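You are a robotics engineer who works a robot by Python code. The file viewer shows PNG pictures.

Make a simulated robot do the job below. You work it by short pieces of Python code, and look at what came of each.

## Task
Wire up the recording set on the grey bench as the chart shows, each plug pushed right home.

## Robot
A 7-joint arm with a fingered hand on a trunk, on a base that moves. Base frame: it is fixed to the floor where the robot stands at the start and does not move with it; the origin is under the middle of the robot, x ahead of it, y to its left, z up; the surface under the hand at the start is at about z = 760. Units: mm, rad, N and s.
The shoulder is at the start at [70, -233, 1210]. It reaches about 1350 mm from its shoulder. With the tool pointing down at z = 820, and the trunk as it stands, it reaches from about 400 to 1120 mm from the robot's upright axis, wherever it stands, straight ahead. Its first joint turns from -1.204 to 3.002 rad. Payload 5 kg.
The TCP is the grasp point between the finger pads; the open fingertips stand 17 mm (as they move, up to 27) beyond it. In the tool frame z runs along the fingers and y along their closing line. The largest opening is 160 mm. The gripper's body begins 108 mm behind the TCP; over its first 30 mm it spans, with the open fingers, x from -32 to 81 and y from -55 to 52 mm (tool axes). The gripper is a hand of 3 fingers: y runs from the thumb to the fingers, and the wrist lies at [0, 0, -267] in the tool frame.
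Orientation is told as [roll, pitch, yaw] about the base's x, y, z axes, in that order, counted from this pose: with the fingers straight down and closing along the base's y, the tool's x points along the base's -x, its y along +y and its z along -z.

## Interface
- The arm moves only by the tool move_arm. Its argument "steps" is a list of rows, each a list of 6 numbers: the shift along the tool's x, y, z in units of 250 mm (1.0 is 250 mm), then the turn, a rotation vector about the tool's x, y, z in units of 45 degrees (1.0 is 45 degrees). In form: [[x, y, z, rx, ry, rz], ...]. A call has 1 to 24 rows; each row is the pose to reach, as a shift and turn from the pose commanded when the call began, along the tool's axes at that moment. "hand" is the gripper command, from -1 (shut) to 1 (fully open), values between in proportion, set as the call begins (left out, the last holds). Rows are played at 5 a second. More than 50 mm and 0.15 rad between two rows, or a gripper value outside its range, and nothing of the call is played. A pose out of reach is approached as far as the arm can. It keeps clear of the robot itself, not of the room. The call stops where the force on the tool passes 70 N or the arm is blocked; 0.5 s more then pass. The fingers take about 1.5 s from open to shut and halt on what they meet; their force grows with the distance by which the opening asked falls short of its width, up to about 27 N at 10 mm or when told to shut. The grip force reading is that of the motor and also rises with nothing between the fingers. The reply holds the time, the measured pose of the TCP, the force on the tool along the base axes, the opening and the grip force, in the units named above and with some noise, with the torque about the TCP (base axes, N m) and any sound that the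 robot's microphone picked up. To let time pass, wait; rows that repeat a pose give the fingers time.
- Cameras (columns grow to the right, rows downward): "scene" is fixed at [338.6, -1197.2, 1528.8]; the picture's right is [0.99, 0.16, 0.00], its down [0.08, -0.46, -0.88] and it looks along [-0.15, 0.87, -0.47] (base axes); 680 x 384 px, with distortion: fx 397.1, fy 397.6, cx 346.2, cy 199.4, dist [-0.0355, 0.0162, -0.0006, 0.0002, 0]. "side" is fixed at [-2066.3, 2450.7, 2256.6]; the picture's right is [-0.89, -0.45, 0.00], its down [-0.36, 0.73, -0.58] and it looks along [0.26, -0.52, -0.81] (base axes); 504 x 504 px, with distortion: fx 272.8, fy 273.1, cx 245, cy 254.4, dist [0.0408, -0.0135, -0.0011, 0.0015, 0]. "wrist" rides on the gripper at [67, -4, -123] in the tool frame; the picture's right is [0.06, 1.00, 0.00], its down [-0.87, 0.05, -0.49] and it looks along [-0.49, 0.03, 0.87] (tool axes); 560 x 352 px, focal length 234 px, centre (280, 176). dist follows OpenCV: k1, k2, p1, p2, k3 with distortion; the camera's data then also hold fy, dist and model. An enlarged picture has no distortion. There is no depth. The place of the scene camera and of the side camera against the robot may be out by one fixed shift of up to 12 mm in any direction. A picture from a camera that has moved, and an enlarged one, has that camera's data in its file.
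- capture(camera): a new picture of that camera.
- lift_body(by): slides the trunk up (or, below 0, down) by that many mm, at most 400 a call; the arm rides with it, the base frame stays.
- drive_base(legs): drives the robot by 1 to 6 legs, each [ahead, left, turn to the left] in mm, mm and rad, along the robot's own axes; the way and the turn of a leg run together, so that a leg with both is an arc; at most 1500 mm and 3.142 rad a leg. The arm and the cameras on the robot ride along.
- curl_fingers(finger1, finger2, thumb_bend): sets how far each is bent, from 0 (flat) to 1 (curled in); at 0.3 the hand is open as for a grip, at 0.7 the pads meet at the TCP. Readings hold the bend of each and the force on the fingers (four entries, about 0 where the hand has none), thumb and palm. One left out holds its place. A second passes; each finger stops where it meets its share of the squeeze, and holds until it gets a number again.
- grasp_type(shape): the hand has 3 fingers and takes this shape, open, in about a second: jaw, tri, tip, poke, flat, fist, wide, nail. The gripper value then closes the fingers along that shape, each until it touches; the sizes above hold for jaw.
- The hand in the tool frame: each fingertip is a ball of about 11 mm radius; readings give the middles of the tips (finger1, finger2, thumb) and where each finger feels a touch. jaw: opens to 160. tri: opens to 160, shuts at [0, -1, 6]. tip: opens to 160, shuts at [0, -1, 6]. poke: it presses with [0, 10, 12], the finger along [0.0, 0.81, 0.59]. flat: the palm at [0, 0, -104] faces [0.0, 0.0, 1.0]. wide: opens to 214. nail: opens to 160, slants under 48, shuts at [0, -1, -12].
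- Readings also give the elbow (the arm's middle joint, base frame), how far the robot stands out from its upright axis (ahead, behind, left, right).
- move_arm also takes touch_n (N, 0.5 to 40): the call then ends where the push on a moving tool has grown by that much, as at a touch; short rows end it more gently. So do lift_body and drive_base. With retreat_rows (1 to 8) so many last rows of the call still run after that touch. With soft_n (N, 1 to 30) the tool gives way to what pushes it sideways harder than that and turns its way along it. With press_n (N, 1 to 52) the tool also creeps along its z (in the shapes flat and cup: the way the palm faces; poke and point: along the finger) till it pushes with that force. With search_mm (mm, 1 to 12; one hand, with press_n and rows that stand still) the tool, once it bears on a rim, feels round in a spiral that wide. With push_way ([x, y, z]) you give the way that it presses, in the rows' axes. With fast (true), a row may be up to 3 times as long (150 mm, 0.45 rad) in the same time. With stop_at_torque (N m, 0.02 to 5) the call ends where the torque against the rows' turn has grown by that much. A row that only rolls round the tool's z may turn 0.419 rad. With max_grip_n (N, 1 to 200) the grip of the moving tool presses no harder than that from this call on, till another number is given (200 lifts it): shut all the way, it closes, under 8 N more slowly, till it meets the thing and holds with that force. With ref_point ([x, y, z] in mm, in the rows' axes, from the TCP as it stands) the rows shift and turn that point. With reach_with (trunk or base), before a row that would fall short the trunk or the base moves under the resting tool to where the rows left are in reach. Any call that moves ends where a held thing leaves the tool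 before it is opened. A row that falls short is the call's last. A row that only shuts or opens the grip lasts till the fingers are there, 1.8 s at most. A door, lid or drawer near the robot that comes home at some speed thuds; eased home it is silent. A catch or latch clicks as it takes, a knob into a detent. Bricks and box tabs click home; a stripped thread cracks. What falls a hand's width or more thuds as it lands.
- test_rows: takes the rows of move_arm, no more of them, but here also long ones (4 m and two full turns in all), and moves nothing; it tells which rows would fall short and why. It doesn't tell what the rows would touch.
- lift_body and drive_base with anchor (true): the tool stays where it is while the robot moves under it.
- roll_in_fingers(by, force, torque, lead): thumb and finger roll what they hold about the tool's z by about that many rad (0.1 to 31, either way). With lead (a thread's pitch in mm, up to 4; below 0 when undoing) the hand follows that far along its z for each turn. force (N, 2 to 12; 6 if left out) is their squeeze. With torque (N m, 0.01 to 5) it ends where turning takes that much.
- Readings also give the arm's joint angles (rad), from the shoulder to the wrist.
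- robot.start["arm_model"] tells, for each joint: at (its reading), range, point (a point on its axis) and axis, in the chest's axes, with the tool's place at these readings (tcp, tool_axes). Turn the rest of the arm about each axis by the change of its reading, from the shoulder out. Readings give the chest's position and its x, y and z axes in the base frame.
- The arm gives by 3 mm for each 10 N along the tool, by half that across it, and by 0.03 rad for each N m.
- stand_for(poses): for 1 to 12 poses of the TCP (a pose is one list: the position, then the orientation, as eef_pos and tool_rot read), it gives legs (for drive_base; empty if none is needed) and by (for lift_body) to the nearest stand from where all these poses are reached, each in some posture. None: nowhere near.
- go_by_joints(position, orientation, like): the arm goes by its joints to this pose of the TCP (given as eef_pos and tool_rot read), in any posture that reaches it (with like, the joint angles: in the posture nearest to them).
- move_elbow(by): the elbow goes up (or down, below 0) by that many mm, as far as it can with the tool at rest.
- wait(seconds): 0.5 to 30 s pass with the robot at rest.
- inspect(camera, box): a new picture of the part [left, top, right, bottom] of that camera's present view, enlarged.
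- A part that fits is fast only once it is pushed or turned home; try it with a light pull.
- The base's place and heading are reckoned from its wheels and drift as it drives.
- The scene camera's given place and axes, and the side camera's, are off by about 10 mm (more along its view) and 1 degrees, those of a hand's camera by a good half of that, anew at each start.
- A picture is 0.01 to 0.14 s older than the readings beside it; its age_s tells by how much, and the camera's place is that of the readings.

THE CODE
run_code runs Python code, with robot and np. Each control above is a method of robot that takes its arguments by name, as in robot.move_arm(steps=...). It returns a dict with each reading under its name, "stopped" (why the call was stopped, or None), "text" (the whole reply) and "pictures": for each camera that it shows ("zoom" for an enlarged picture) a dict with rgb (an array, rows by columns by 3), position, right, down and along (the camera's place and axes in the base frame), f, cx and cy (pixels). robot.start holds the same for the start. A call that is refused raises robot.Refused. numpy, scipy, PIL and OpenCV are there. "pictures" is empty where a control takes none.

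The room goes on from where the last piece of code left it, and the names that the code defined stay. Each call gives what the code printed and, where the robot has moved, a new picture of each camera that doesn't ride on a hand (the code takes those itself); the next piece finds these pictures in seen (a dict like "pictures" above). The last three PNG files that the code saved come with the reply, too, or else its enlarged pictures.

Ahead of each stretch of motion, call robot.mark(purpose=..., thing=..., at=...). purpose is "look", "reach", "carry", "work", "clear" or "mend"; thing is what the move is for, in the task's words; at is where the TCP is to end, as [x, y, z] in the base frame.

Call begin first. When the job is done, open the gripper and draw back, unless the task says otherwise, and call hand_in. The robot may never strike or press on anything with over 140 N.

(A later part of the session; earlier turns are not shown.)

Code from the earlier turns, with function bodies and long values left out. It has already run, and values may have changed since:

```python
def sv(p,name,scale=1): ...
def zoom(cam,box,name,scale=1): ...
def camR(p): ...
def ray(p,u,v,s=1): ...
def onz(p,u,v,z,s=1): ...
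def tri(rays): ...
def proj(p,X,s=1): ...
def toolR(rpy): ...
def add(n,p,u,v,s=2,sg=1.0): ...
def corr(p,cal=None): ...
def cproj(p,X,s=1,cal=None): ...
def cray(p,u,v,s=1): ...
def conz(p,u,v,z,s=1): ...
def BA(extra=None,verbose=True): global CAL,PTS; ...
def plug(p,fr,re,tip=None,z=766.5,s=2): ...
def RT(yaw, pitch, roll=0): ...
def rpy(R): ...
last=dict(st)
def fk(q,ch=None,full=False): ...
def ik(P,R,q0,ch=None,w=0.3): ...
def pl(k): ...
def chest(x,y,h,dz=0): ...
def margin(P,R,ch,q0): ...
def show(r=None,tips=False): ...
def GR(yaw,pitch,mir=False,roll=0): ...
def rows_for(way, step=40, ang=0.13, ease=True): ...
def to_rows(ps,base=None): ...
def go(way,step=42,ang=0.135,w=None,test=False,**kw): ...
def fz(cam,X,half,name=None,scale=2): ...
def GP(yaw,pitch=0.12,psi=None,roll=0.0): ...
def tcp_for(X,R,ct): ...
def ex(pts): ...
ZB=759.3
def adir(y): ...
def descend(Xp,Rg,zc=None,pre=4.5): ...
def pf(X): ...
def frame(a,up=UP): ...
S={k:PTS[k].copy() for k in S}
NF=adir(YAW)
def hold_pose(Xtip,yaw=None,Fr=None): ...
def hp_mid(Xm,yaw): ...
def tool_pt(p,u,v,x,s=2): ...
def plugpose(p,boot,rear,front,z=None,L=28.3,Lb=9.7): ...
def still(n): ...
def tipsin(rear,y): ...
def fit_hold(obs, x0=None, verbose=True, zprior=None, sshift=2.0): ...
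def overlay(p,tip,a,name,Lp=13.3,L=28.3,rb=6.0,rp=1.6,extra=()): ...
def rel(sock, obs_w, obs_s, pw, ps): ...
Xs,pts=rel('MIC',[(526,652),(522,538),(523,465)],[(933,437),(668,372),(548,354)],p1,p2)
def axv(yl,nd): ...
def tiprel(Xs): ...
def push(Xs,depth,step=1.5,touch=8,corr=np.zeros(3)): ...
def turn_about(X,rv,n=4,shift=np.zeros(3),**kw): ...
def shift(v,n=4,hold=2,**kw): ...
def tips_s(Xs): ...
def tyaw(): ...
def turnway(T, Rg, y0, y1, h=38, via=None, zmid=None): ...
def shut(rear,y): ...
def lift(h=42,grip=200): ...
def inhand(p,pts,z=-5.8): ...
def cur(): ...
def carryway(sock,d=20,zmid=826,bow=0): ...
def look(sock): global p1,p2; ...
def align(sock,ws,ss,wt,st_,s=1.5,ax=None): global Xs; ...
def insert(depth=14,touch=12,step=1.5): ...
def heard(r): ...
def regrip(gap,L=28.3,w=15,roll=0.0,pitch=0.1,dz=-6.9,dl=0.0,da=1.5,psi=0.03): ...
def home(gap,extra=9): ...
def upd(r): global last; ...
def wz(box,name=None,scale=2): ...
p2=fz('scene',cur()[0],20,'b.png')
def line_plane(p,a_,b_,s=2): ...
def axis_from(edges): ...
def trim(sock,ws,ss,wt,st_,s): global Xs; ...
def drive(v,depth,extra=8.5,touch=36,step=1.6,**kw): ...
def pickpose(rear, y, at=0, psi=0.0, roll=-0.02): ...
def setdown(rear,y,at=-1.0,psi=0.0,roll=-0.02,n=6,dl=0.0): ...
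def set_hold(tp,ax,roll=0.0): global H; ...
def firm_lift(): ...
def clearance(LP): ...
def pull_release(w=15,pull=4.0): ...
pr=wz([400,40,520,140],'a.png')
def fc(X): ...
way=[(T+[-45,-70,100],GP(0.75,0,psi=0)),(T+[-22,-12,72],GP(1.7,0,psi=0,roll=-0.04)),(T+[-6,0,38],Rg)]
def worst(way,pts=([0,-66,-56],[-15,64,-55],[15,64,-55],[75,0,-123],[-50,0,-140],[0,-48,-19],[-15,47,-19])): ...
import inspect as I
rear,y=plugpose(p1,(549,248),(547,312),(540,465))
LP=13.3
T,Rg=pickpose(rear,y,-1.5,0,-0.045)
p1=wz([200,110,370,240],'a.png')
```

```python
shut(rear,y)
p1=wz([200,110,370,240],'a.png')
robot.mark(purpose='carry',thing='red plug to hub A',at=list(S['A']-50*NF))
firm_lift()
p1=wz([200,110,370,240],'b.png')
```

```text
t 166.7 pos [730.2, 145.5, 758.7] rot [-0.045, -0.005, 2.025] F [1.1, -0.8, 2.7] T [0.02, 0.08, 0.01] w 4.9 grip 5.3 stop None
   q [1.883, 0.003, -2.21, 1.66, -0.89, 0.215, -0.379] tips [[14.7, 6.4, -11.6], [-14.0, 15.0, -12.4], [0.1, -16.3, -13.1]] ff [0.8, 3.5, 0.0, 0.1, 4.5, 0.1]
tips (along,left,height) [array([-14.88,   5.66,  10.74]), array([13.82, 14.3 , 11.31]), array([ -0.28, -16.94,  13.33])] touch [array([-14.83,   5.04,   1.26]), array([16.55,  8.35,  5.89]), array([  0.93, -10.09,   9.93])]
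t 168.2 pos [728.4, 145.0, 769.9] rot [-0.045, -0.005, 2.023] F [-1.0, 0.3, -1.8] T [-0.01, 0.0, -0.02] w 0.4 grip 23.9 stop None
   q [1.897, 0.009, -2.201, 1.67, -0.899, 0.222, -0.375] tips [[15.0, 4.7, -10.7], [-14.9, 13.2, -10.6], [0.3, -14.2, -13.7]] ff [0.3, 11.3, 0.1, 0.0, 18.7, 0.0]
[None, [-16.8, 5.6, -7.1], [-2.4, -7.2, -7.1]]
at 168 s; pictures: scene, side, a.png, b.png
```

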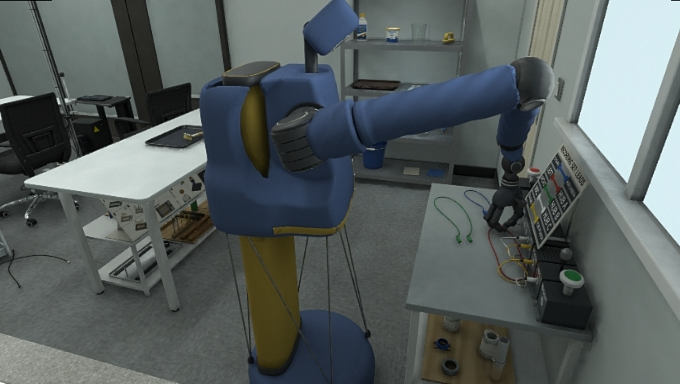

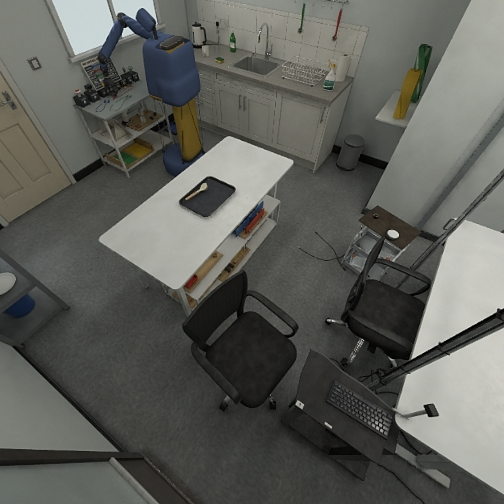

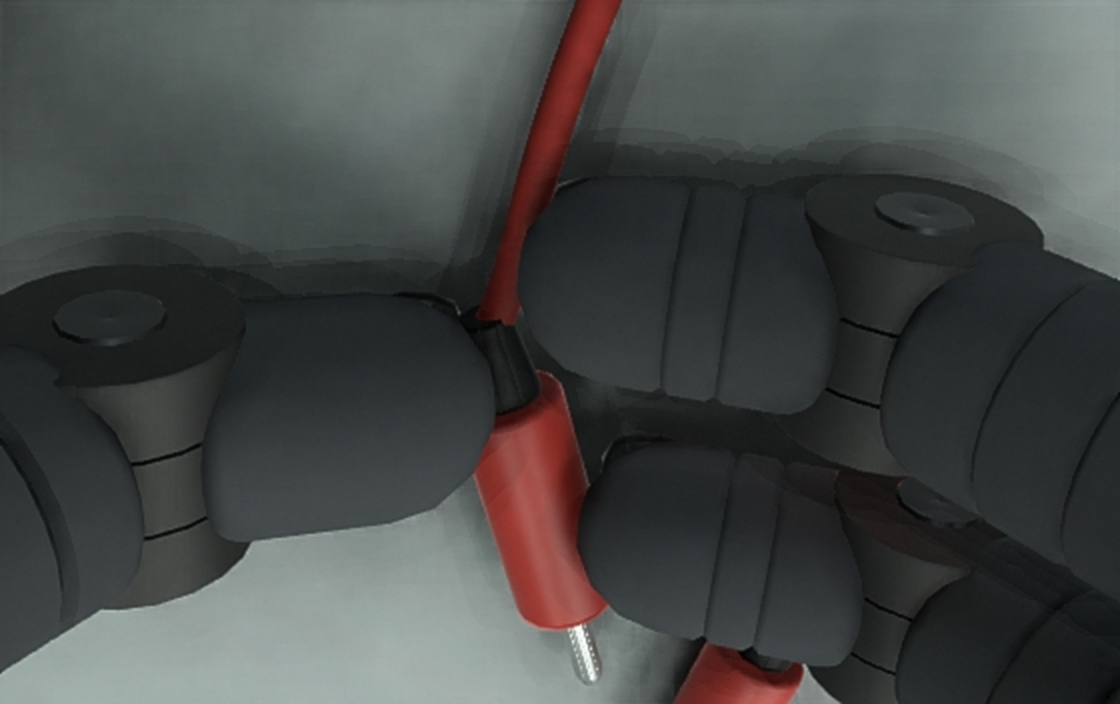

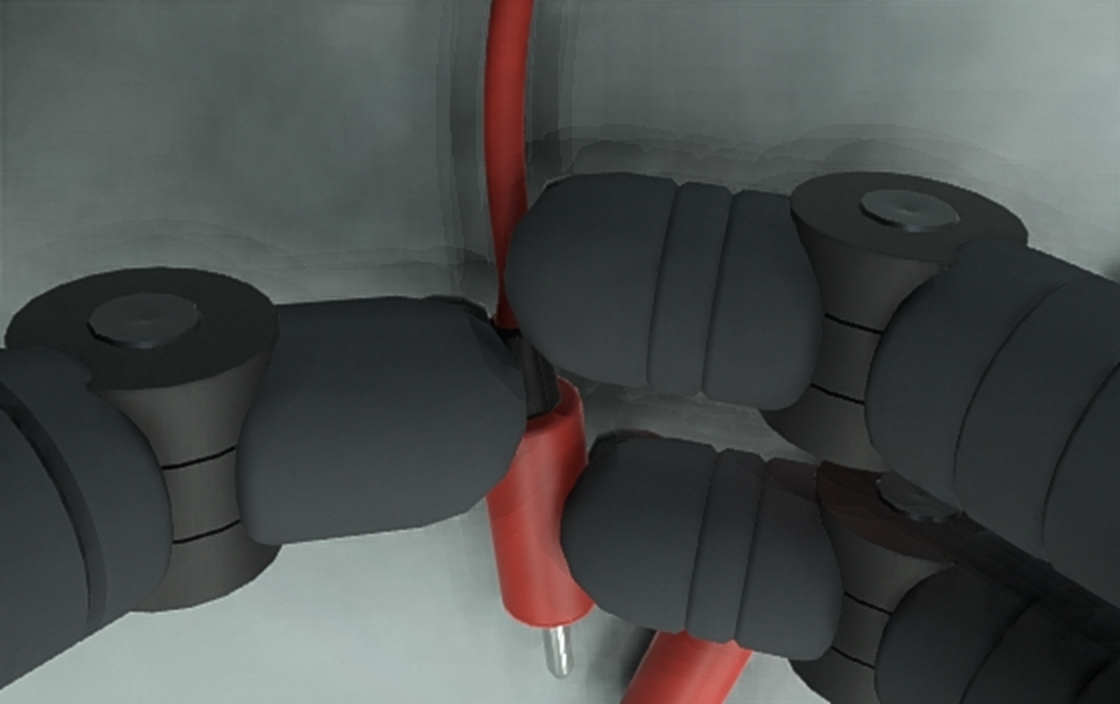

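```python
tp,ax=fit_hold([(p1,561,668,1.5),(p1,551,593,LP),(p1,534,407,LP+28)],zprior=(LP+25,-6,0.7))
set_hold(tp,ax,0.0)
P,R=cur()
way=[(P+[-6,0,28],R)]+carryway('A',d=16,bow=14)
worst(way); go(way,test=True)
for a,b in way: print(a,np.degrees(tyaw(b)))
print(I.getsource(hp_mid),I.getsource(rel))
```

```text
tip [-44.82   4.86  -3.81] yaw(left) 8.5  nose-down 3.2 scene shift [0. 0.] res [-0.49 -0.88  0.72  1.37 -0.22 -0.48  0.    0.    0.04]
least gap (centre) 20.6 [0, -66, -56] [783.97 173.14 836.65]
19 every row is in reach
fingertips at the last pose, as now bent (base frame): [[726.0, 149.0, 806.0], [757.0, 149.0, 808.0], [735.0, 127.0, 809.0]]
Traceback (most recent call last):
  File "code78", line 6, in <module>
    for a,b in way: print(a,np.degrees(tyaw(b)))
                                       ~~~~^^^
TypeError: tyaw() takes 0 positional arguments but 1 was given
at 168 s; pictures: scene, side
```

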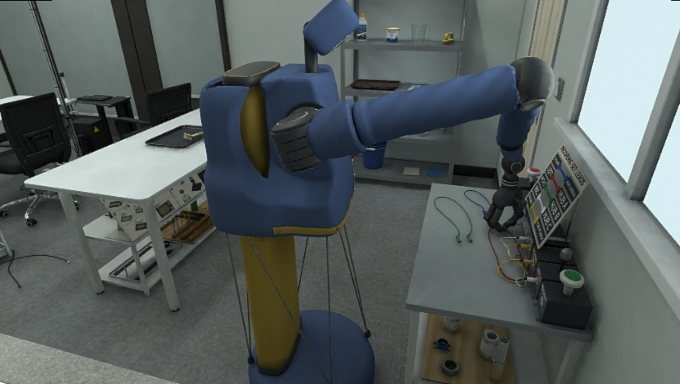

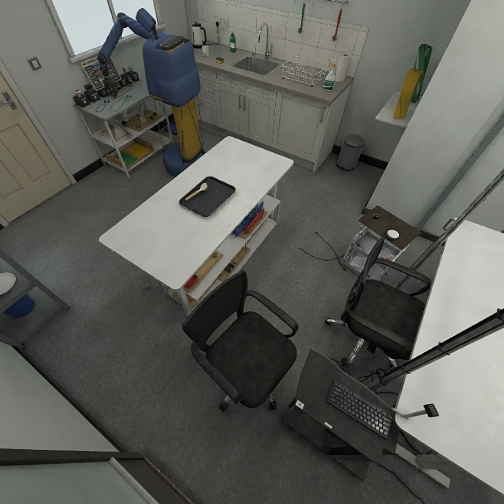

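```python
go(way); look('A')
```

```text
t 172.6 pos [740.4, 141.6, 796.2] rot [0.005, -0.053, -0.272] F [0.1, 0.5, -0.3] T [-0.03, 0.0, 0.0] w 0.4 grip 23.7 stop None
   q [1.777, 0.08, -1.963, 1.621, -1.196, 0.129, 1.806] tips [[15.0, 4.7, -10.7], [-14.9, 13.2, -10.6], [0.3, -14.2, -13.7]] ff [0.2, 11.5, 0.1, 0.1, 19.5, 0.0]
at 173 s; pictures: scene, side, a.png, b.png
```

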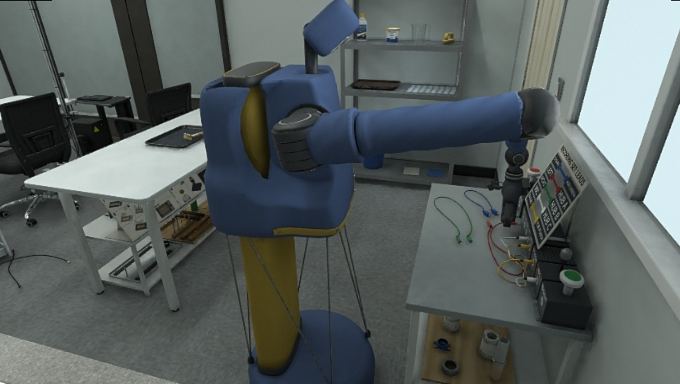

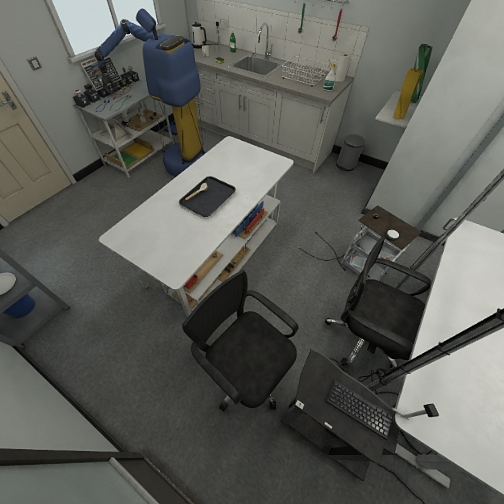

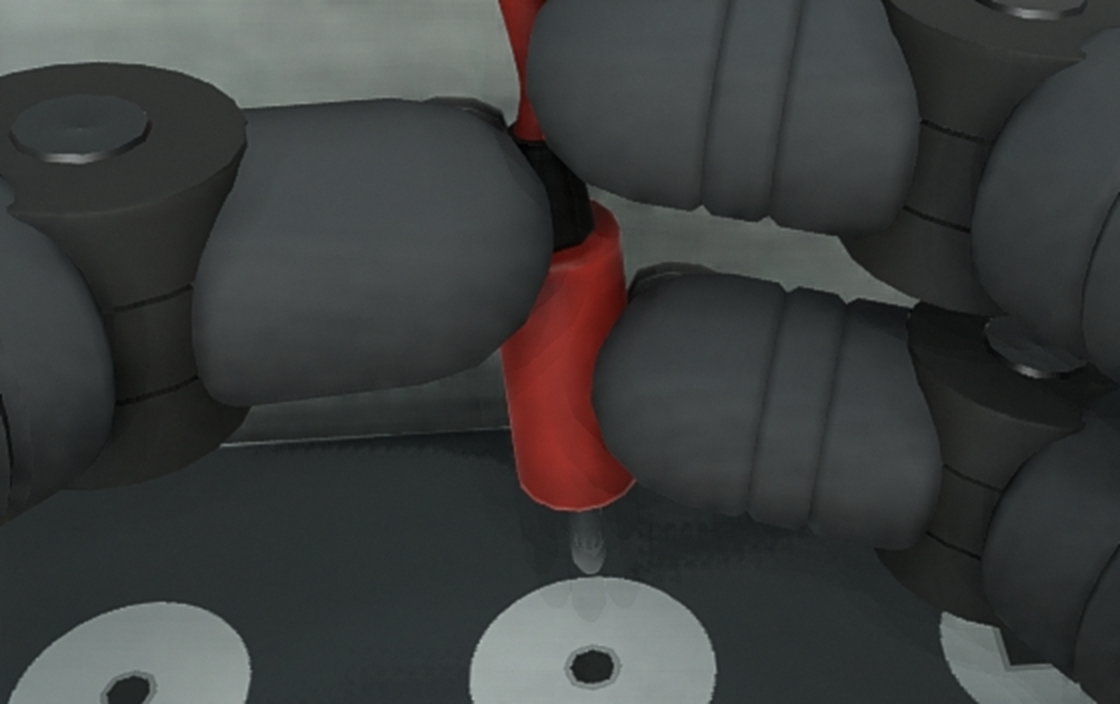

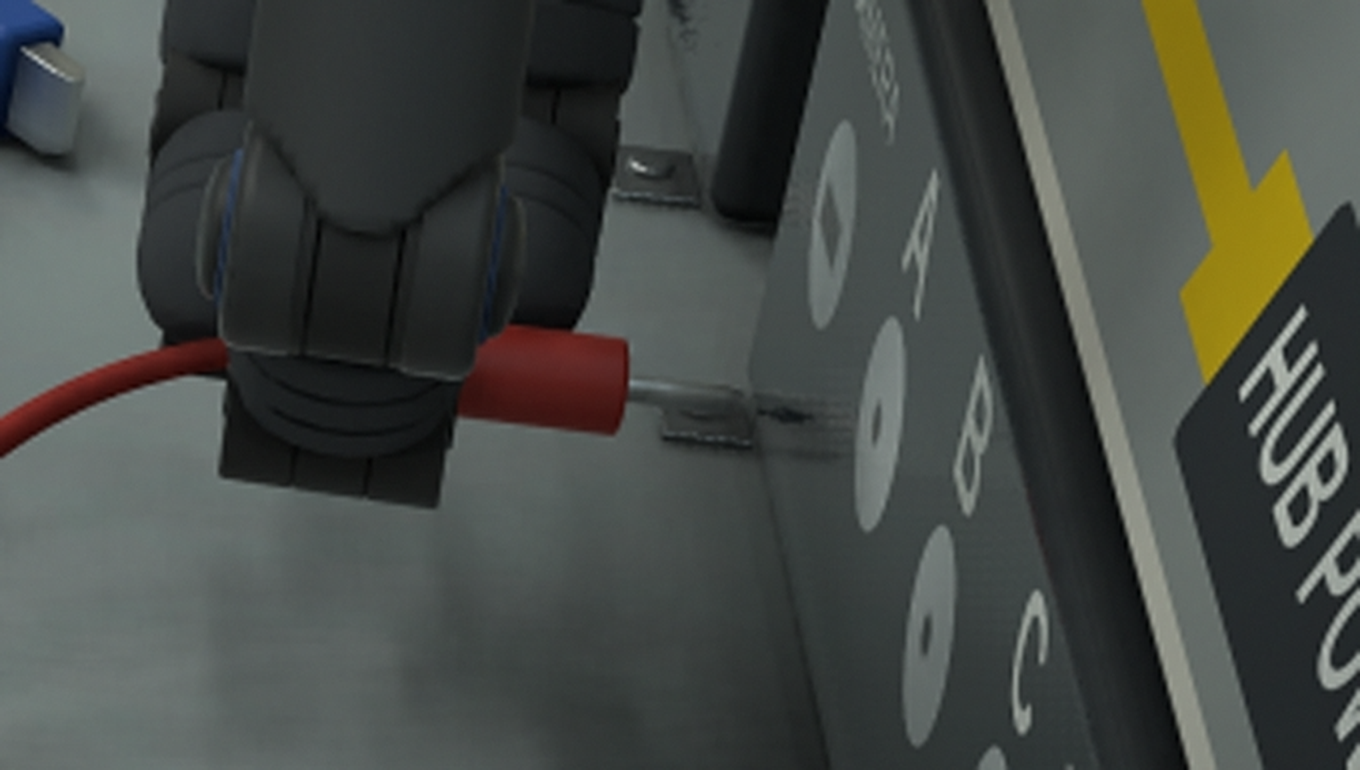

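```python
ax=axis_from([(p1,(502,355),(519,480)),(p2,(510,325),(626,339)),(p2,(460,415),(614,434))])
align('A',(593,666),(879,423),(589,558),(732,401),1.5,ax); clearance(LP)
print(Xs, hold_pose(Xs-3*NF))
```

```text
axis left/up deg [0.48 0.14]
in hand yaw 8.7 nose-down 2.9
socket [799.94 131.14 801.73] off map [ 0.66  0.46 -0.18] [0.1 0.1]
  rel [-16.38   0.68   0.1 ] [0.04 0.04]
tip in hand [-44.82   4.86  -3.81] -> [-45.28   4.46  -3.54]
at home [array([-12.29,  37.73,  13.69]), array([-11.47,  54.53,  48.28]), array([-38.78, -36.62,  12.35]), array([-46.54,   9.33,   4.15]), array([-15.73,  13.23,   5.61]), array([-35.02, -11.57,   7.74])]
[800.01 131.16 801.8 ] (array([752.52, 139.75, 795.98]), array([[-0.96,  0.28,  0.05],
       [ 0.28,  0.96, -0.01],
       [-0.05,  0.01, -1.  ]]))
at 173 s; pictures: none, as the robot has not moved
```

```python
go([hold_pose(Xs-9*NF),hold_pose(Xs-3*NF)],step=6); look('A')
```

```text
t 173.5 pos [752.2, 139.1, 796.6] rot [0.009, -0.053, -0.281] F [0.4, -0.4, 0.4] T [-0.01, 0.01, -0.01] w 0.4 grip 23.7 stop None
   q [1.778, 0.08, -1.974, 1.597, -1.187, 0.14, 1.792] tips [[15.0, 4.7, -10.7], [-14.9, 13.2, -10.6], [0.3, -14.2, -13.7]] ff [0.2, 11.6, 0.0, 0.0, 19.5, 0.1]
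at 173 s; pictures: scene, side, a.png, b.png
```

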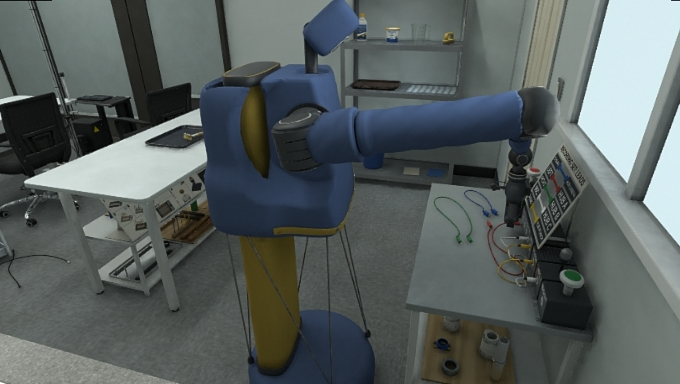

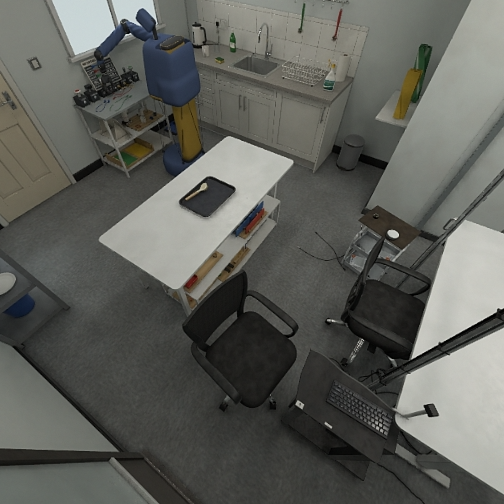

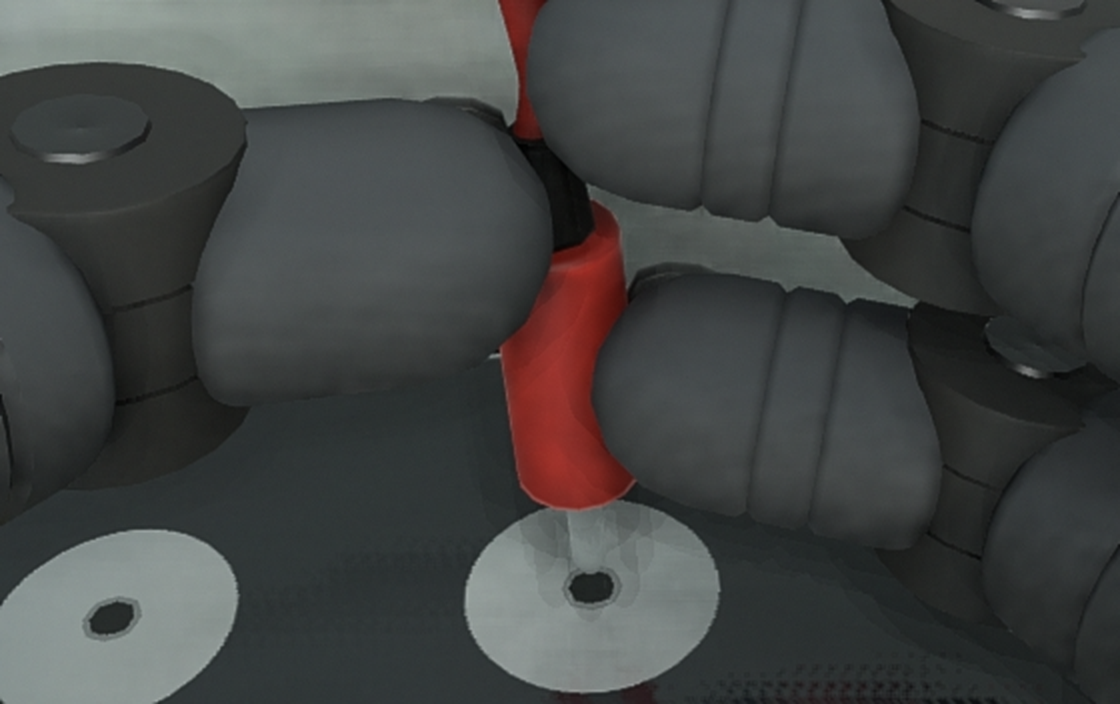

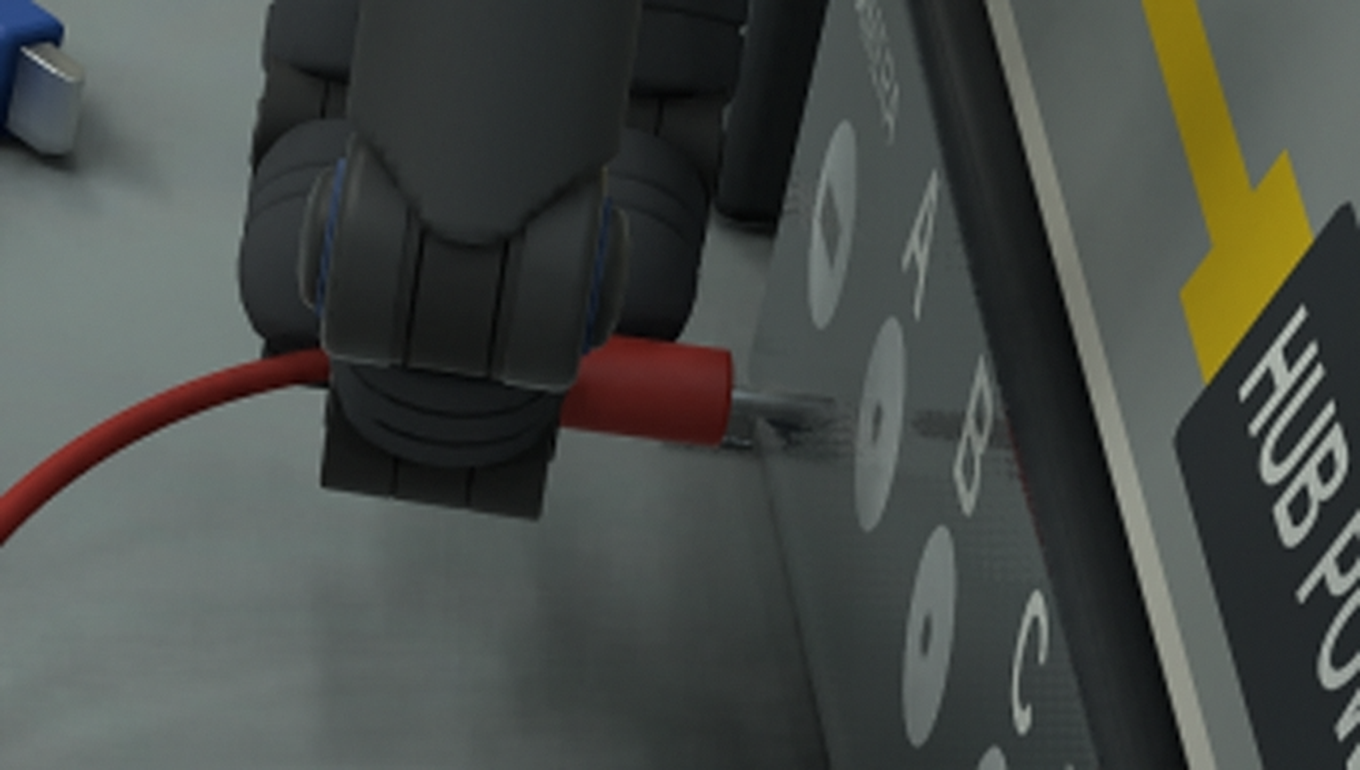

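```python
v=trim('A',(592,588),(879,423),(589,558),(835,412),1.5); print(v)
assert abs(v[1])<1.5 and abs(v[2])<1.5
robot.mark(purpose='work',thing='red plug into hub A',at=list(hold_pose(Xs+LP*NF)[0]))
r=drive(v,LP,extra=7.5,hand=-1,max_grip_n=200); look('A')
```

```text
socket [799.59 130.19 802.22] off map [ 0.44 -0.52  0.31] [0.07 0.07]
  rel [-5.04  0.06  0.68] [0.01 0.01]
[-3.54  0.06  0.68]
t 177.2 pos [770.6, 137.3, 794.2] rot [0.011, -0.063, -0.264] F [-22.3, -1.0, 2.8] T [0.14, -0.61, 0.54] w 0.4 grip 27.1 stop None
   q [1.773, 0.077, -1.981, 1.557, -1.18, 0.14, 1.742] tips [[15.0, 4.7, -10.7], [-14.9, 11.9, -11.9], [0.3, -14.2, -13.7]] ff [0.4, 29.1, 0.0, 0.1, 29.5, 0.1]
tip rel [14.73  1.39 -0.87] axis left/up deg [0.96 0.76] F [-21.99  -3.86   2.8 ]
tips [array([-44.71,   9.68,   1.87]), array([-14.25,  12.8 ,   5.02]), array([-32.9 , -11.03,   5.59])] touch [None, array([-12.7 ,   5.89,  -0.71]), array([-27.69,  -3.8 ,  -0.38])] F [-21.99  -3.86   2.8 ]
['heard: snap']
at 177 s; pictures: scene, side, a.png, b.png
```

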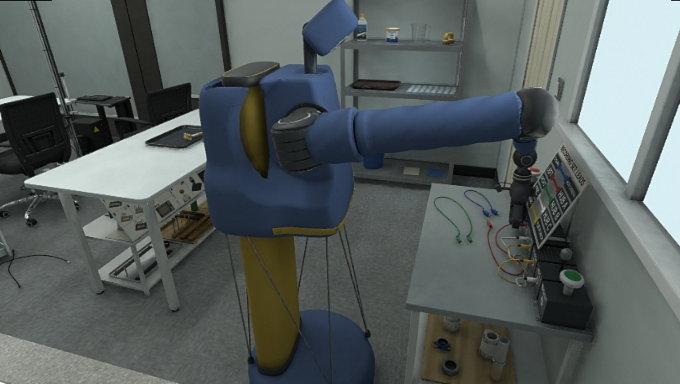

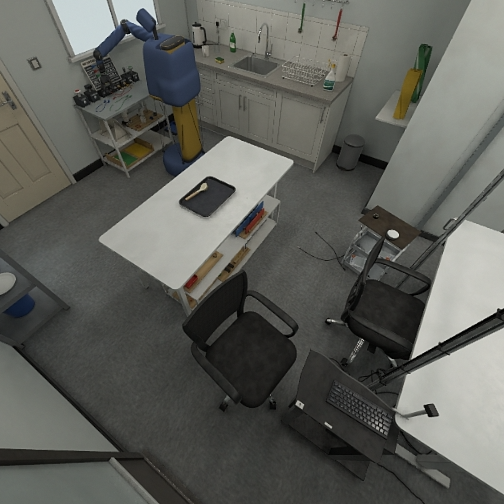

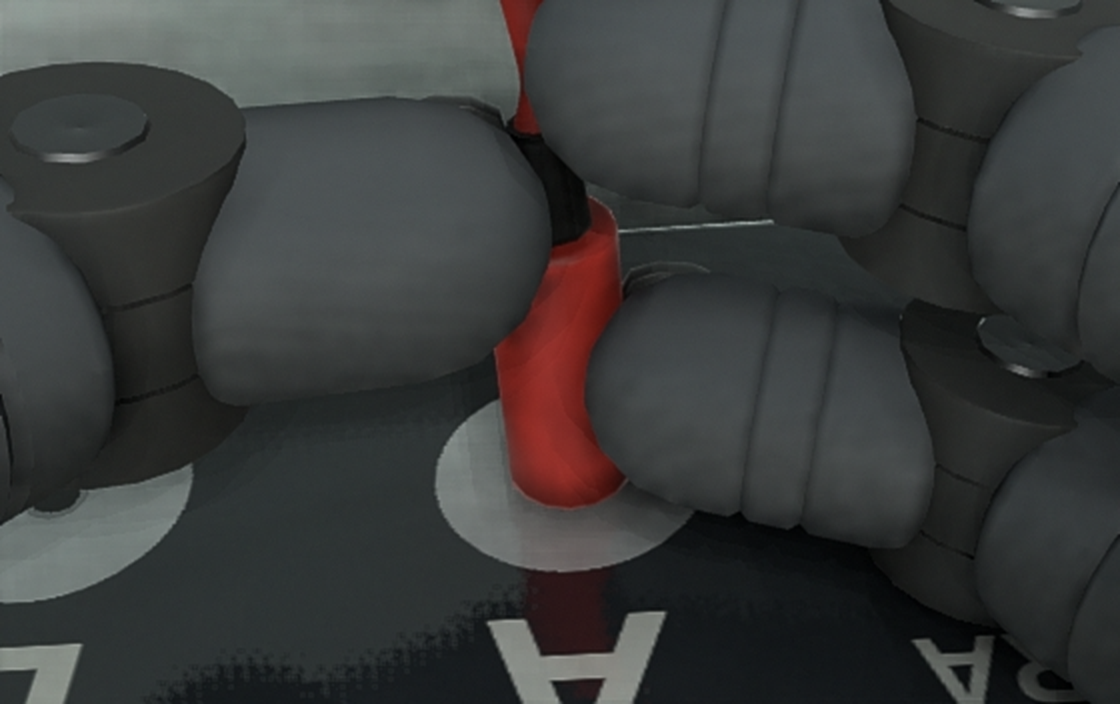

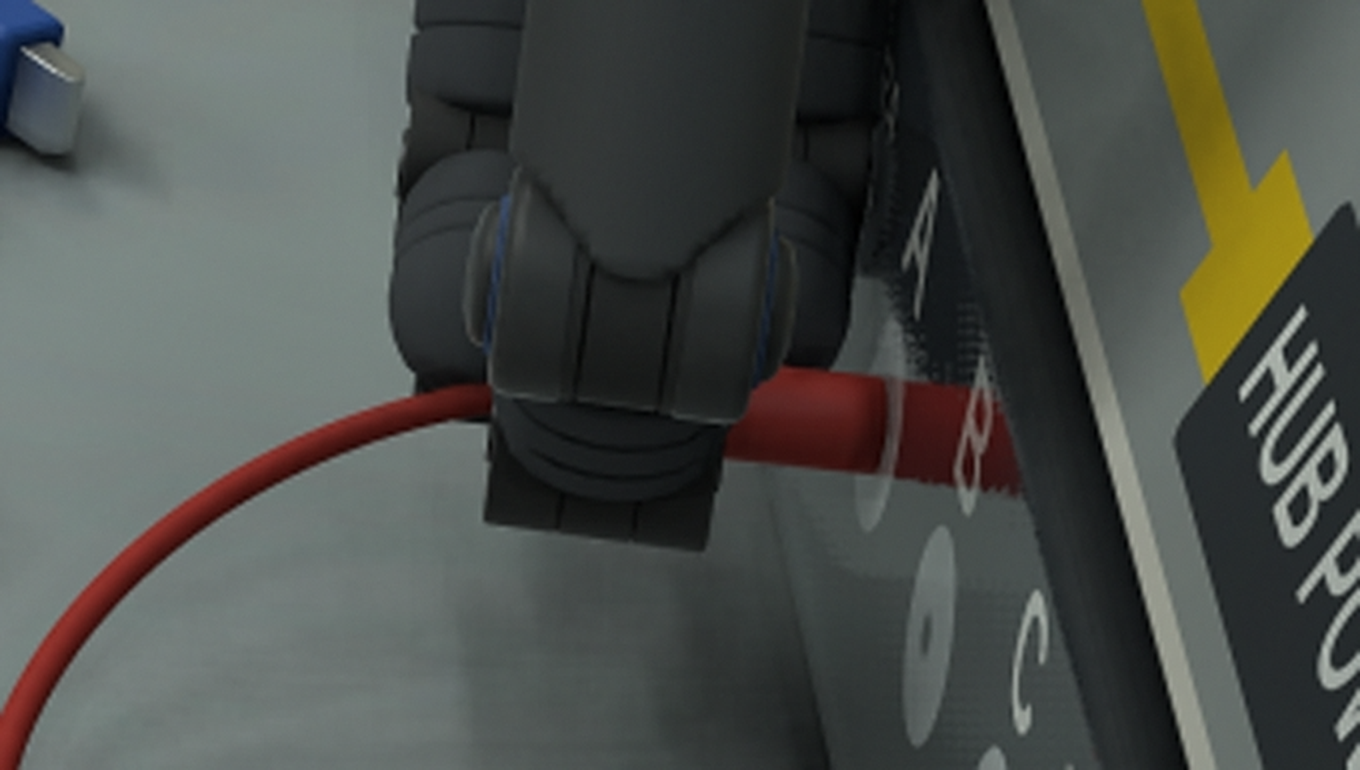

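```python
pull_release()
P,R=cur()
go([(P-6*NF+[0,0,22],R),(P-45*NF+[0,0,60],R)],w=22)
p2=fz('scene',[740,130,780],60,'b.png'); p1=wz(None,'a.png')
```

```text
t 178.4 pos [767.3, 136.8, 794.7] rot [0.009, -0.061, -0.267] F [-0.1, 0.3, -0.5] T [0.03, -0.25, 0.43] w 0.4 grip 26.6 stop None
   q [1.775, 0.077, -1.977, 1.562, -1.187, 0.14, 1.749] tips [[15.0, 4.7, -10.7], [-14.9, 11.9, -11.9], [0.3, -14.2, -13.7]] ff [0.1, 23.6, 0.1, 0.1, 24.0, 0.0]
[]
tips [array([-46.63,   9.24,   2.37]), array([-16.16,  12.25,   5.44]), array([-34.89, -11.51,   6.11])] touch [None, array([-14.05,   4.84,  -1.13]), array([-30.54,  -4.88,  -1.84])] F [-0.14  0.28 -0.5 ]
t 180.8 pos [767.5, 137.5, 796.6] rot [0.012, -0.049, -0.282] F [-0.6, 1.3, 0.5] T [-0.02, -0.09, 0.05] w 16.2 grip 0.1 stop None
   q [1.772, 0.082, -1.97, 1.564, -1.189, 0.147, 1.763] tips [[14.6, 18.9, -11.6], [-15.6, 17.4, -11.3], [0.5, -19.8, -13.9]] ff [0.0, 0.6, 0.0, 0.1, 0.0, 0.0]
t 181.7 pos [720.8, 143.1, 859.0] rot [0.014, -0.052, -0.285] F [0.5, 0.3, -0.4] T [0.02, 0.02, -0.03] w 21.2 grip 0.0 stop None
   q [1.843, 0.103, -1.906, 1.691, -1.241, 0.175, 1.866] tips [[14.8, 22.4, -10.5], [-14.7, 22.1, -11.9], [-0.3, -23.6, -13.6]] ff [0.0, 0.0, 0.0, 0.1, 0.0, 0.0]
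at 182 s; pictures: scene, side, b.png, a.png
```

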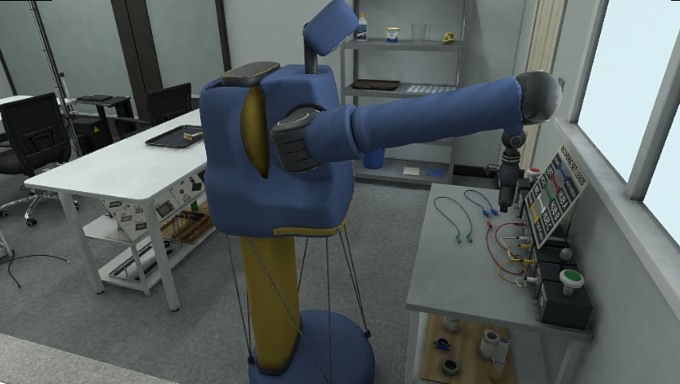

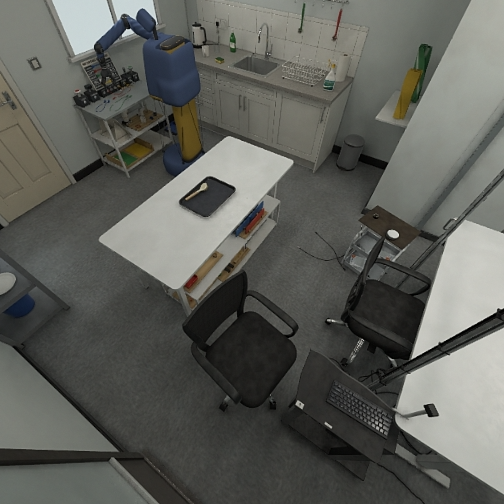

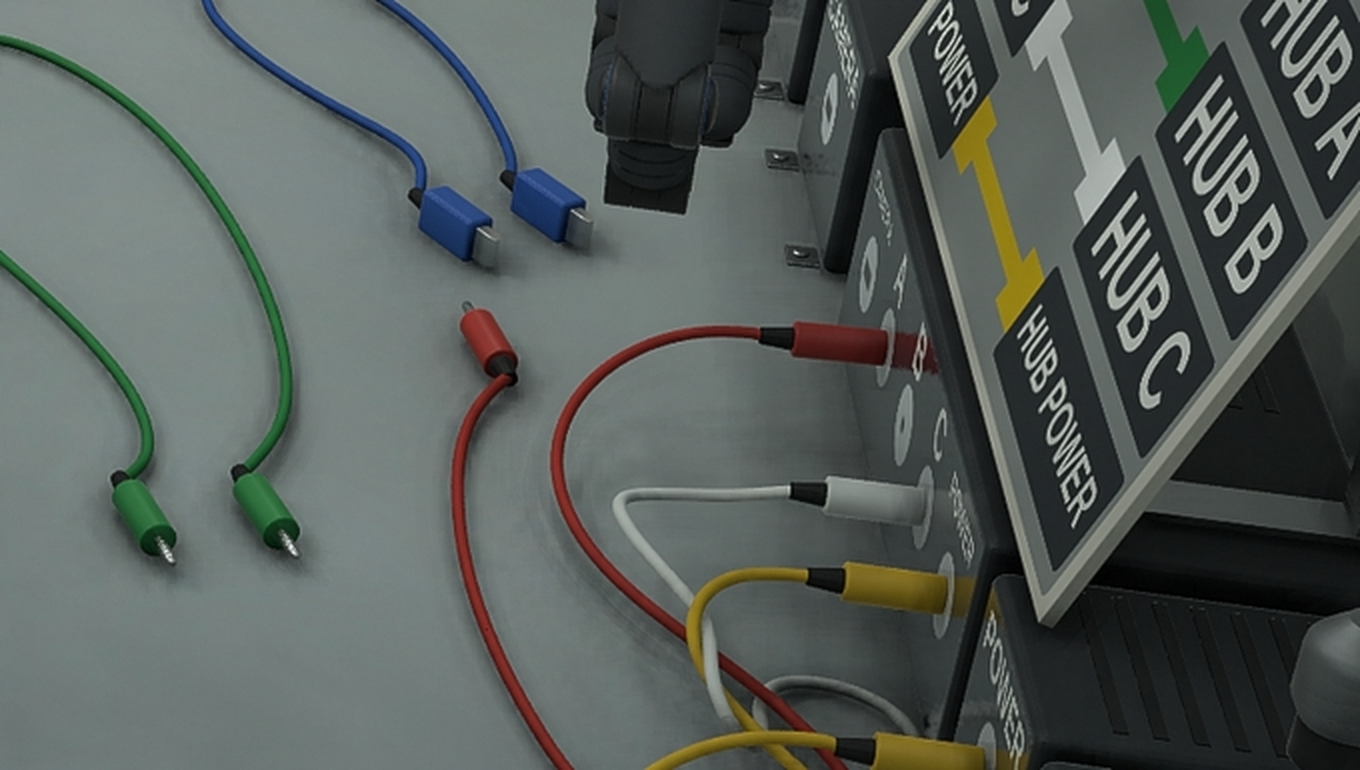

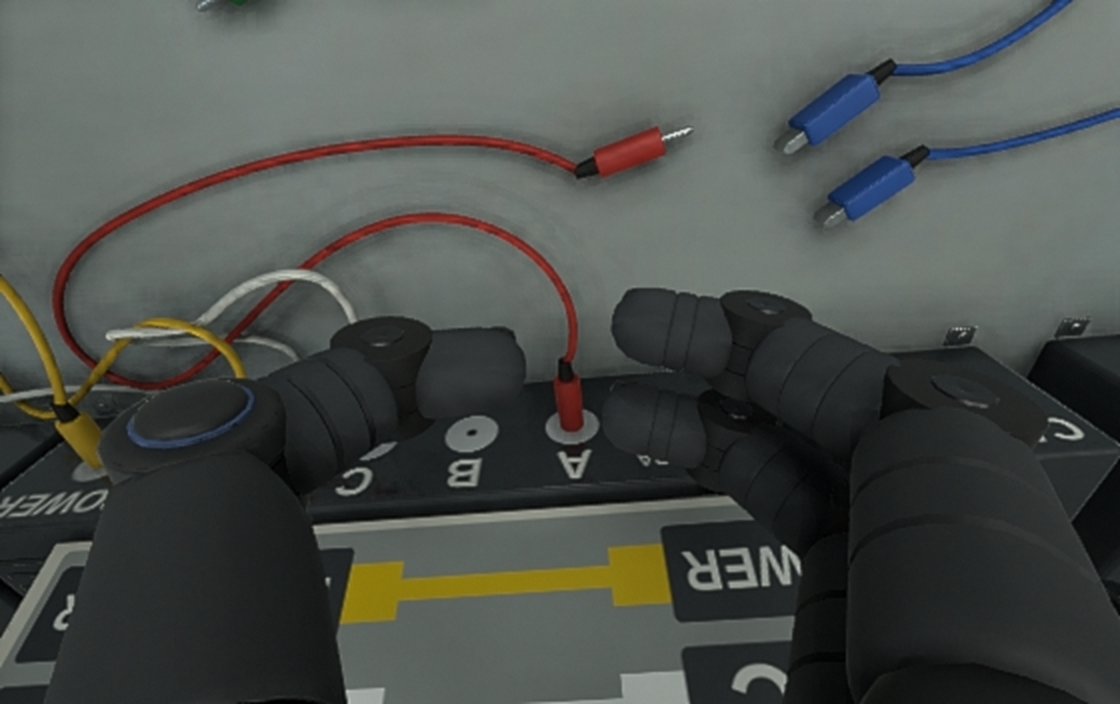

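```python
pa=wz([375,15,485,125],'a.png'); pb=fz('scene',[712,268,768],17,'b.png'); pc=fz('scene',[812,240,802],24,'c.png')
```

```text
at 182 s; pictures: a.png, b.png, c.png
```

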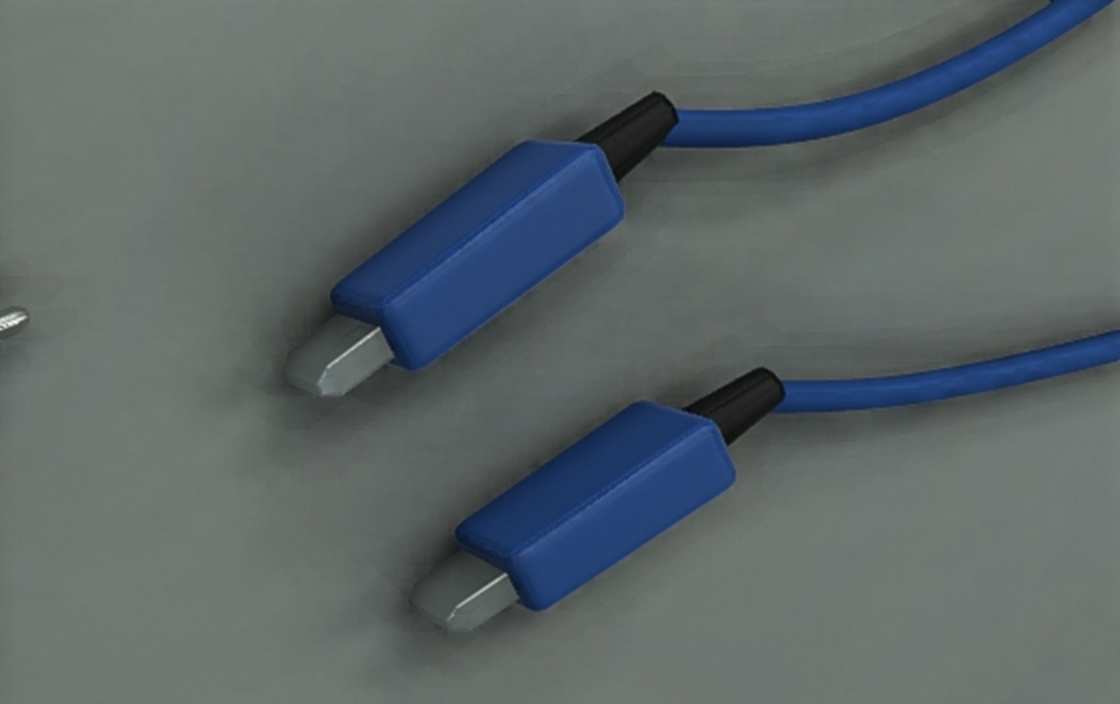

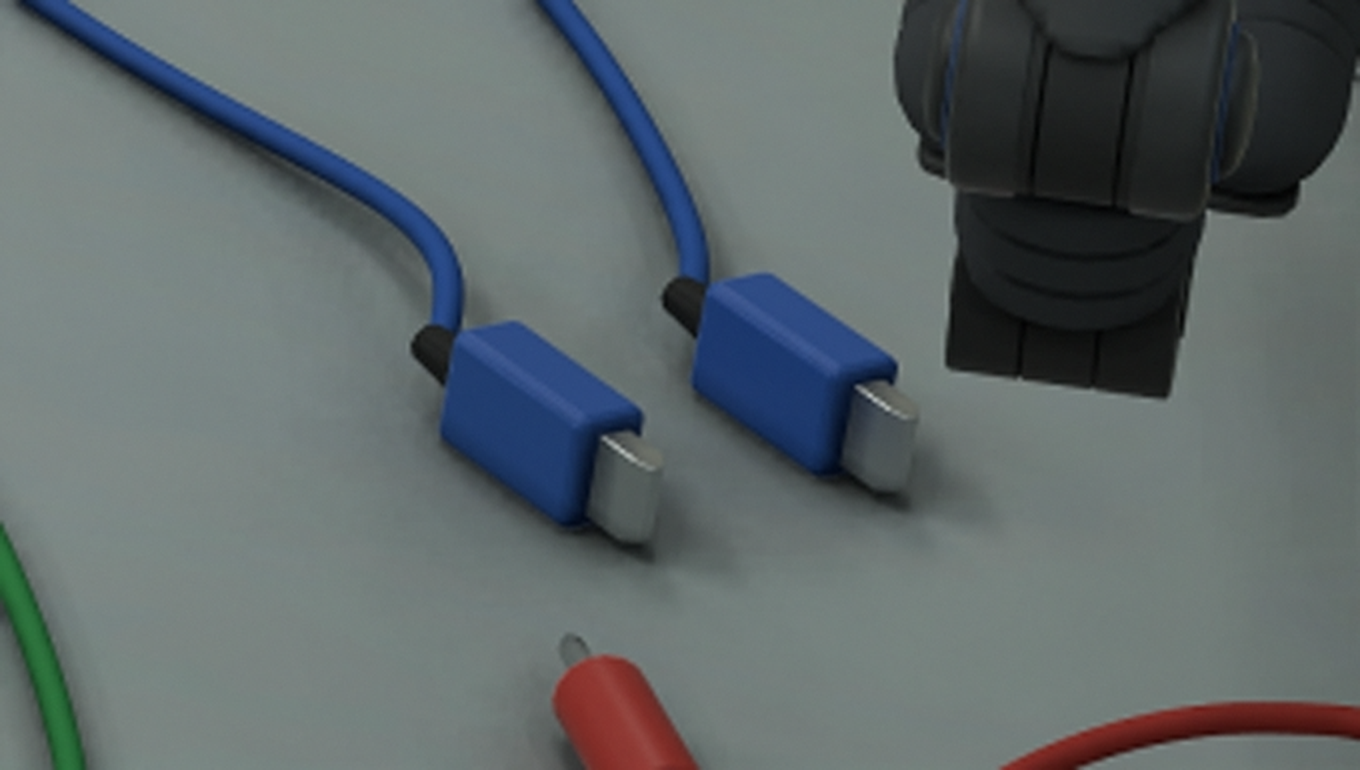

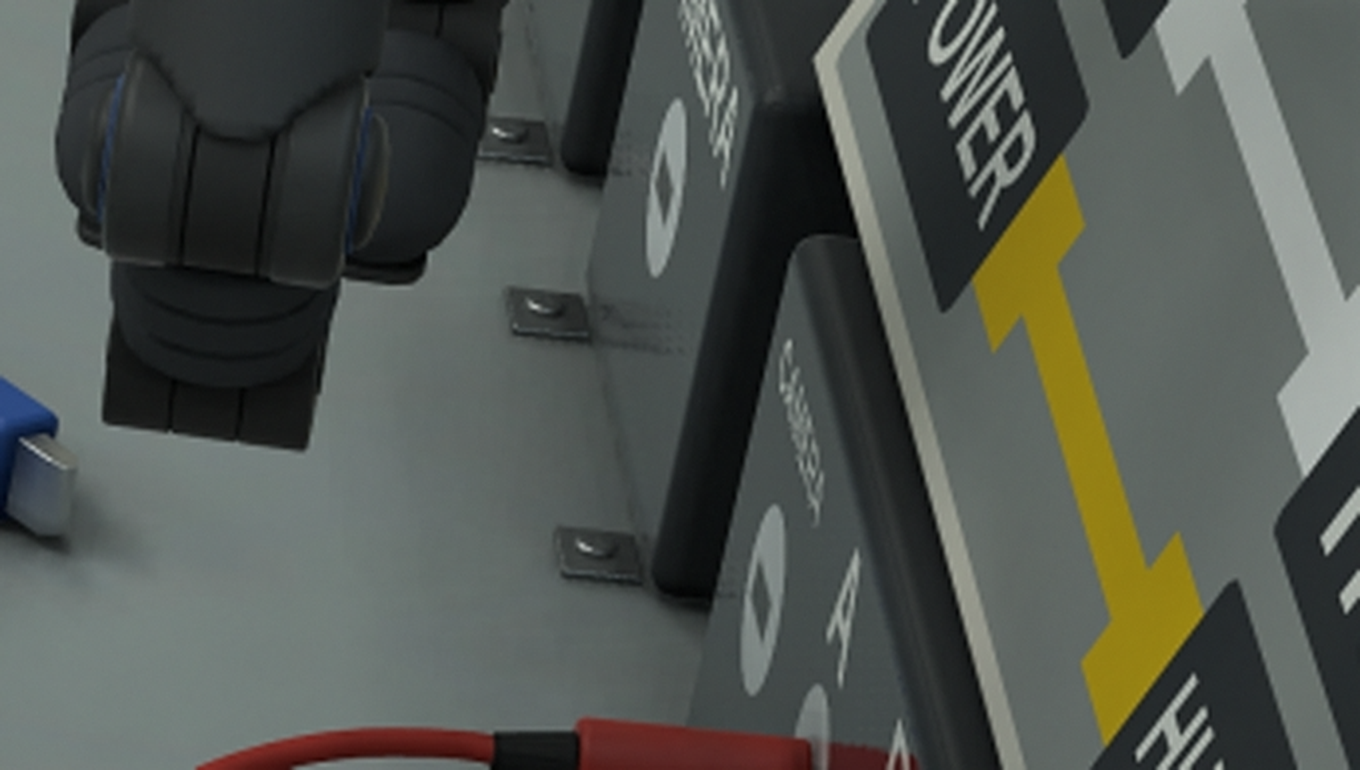

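```python
def T2(a,b): 
    X,e=tri([cray(pa,*a,2),cray(pb,*b,2)]); return X,e
# top face corners: rear-right(robot side), rear-left, front-right, front-left
for n,a,b in [('b1 top RR',(594,146),(458,335)),('b1 top RL',(624,212),(518,323)),('b1 top FR',(381,312),(580,424)),('b1 top FL',(413,368),(640,412)),('b1 bot RR',(526,142),(442,437)),('b1 bot FR',(332,297),(566,523)),('b1 tab',(326,388),(655,465)),('b1 boot',(666,104),(428,340)),
              ('b2 top RR',(711,420),(709,285)),('b2 top RL',(735,478),(771,275)),('b2 top FR',(511,563),(836,376)),('b2 top FL',(538,609),(896,364)),('b2 tab',(457,624),(910,416)),('b2 boot',(772,381),(679,293))]:
    X,e=T2(a,b); print(n,X,e,' | wrist@top',conz(pa,*a,ZB+16,2))
q0=np.array(last['joints']) if 'joints' in last else None
print(list(last.keys()))
```

```text
b1 top RR [679.97 271.35 774.68] [0.5 0.5]  | wrist@top [679.38 271.1  775.3 ]
b1 top RL [688.14 275.77 774.73] [0.68 0.68]  | wrist@top [687.36 275.53 775.3 ]
b1 top FR [692.2  247.65 775.14] [0.1 0.1]  | wrist@top [692.26 247.57 775.3 ]
b1 top FL [700.09 251.92 775.2 ] [0.26 0.26]  | wrist@top [699.79 251.89 775.3 ]
b1 bot RR [680.2  271.61 759.14] [0.59 0.59]  | wrist@top [677.22 263.21 775.3 ]
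b1 bot FR [692.51 247.88 760.22] [0.17 0.17]  | wrist@top [689.2  241.56 775.3 ]
b1 tab [700.76 242.33 772.64] [0.26 0.26]  | wrist@top [699.81 241.23 775.3 ]
b1 boot [678.73 283.31 767.44] [0.81 0.81]  | wrist@top [676.79 278.74 775.3 ]
b2 top RR [715.3  290.31 774.65] [0.44 0.44]  | wrist@top [714.62 289.87 775.3 ]
b2 top RL [723.96 294.95 774.3 ] [0.62 0.62]  | wrist@top [722.93 294.21 775.3 ]
b2 top FR [728.   266.82 774.69] [0.21 0.21]  | wrist@top [727.97 266.51 775.3 ]
b2 top FL [735.93 271.23 774.6 ] [0.28 0.28]  | wrist@top [735.33 270.79 775.3 ]
b2 tab [736.53 261.72 772.08] [0.09 0.09]  | wrist@top [735.03 260.06 775.3 ]
b2 boot [714.64 302.52 766.86] [0.56 0.56]  | wrist@top [711.38 296.67 775.3 ]
['stopped', 'text', 't', 'eef_pos', 'tool_rot', 'wrist_force', 'ft_torque', 'width', 'gripper_force', 'shape', 'bend', 'finger forces', 'fingertips', 'joint angles', 'elbow', "joints allow a turn about the tool's z of", 'trunk travel left (down, up)', 'robot x, y, heading', 'stands out', 'chest position', 'chest axes', 'pictures', 'R', 'P', 'cam']
at 182 s; pictures: none, as the robot has not moved
```

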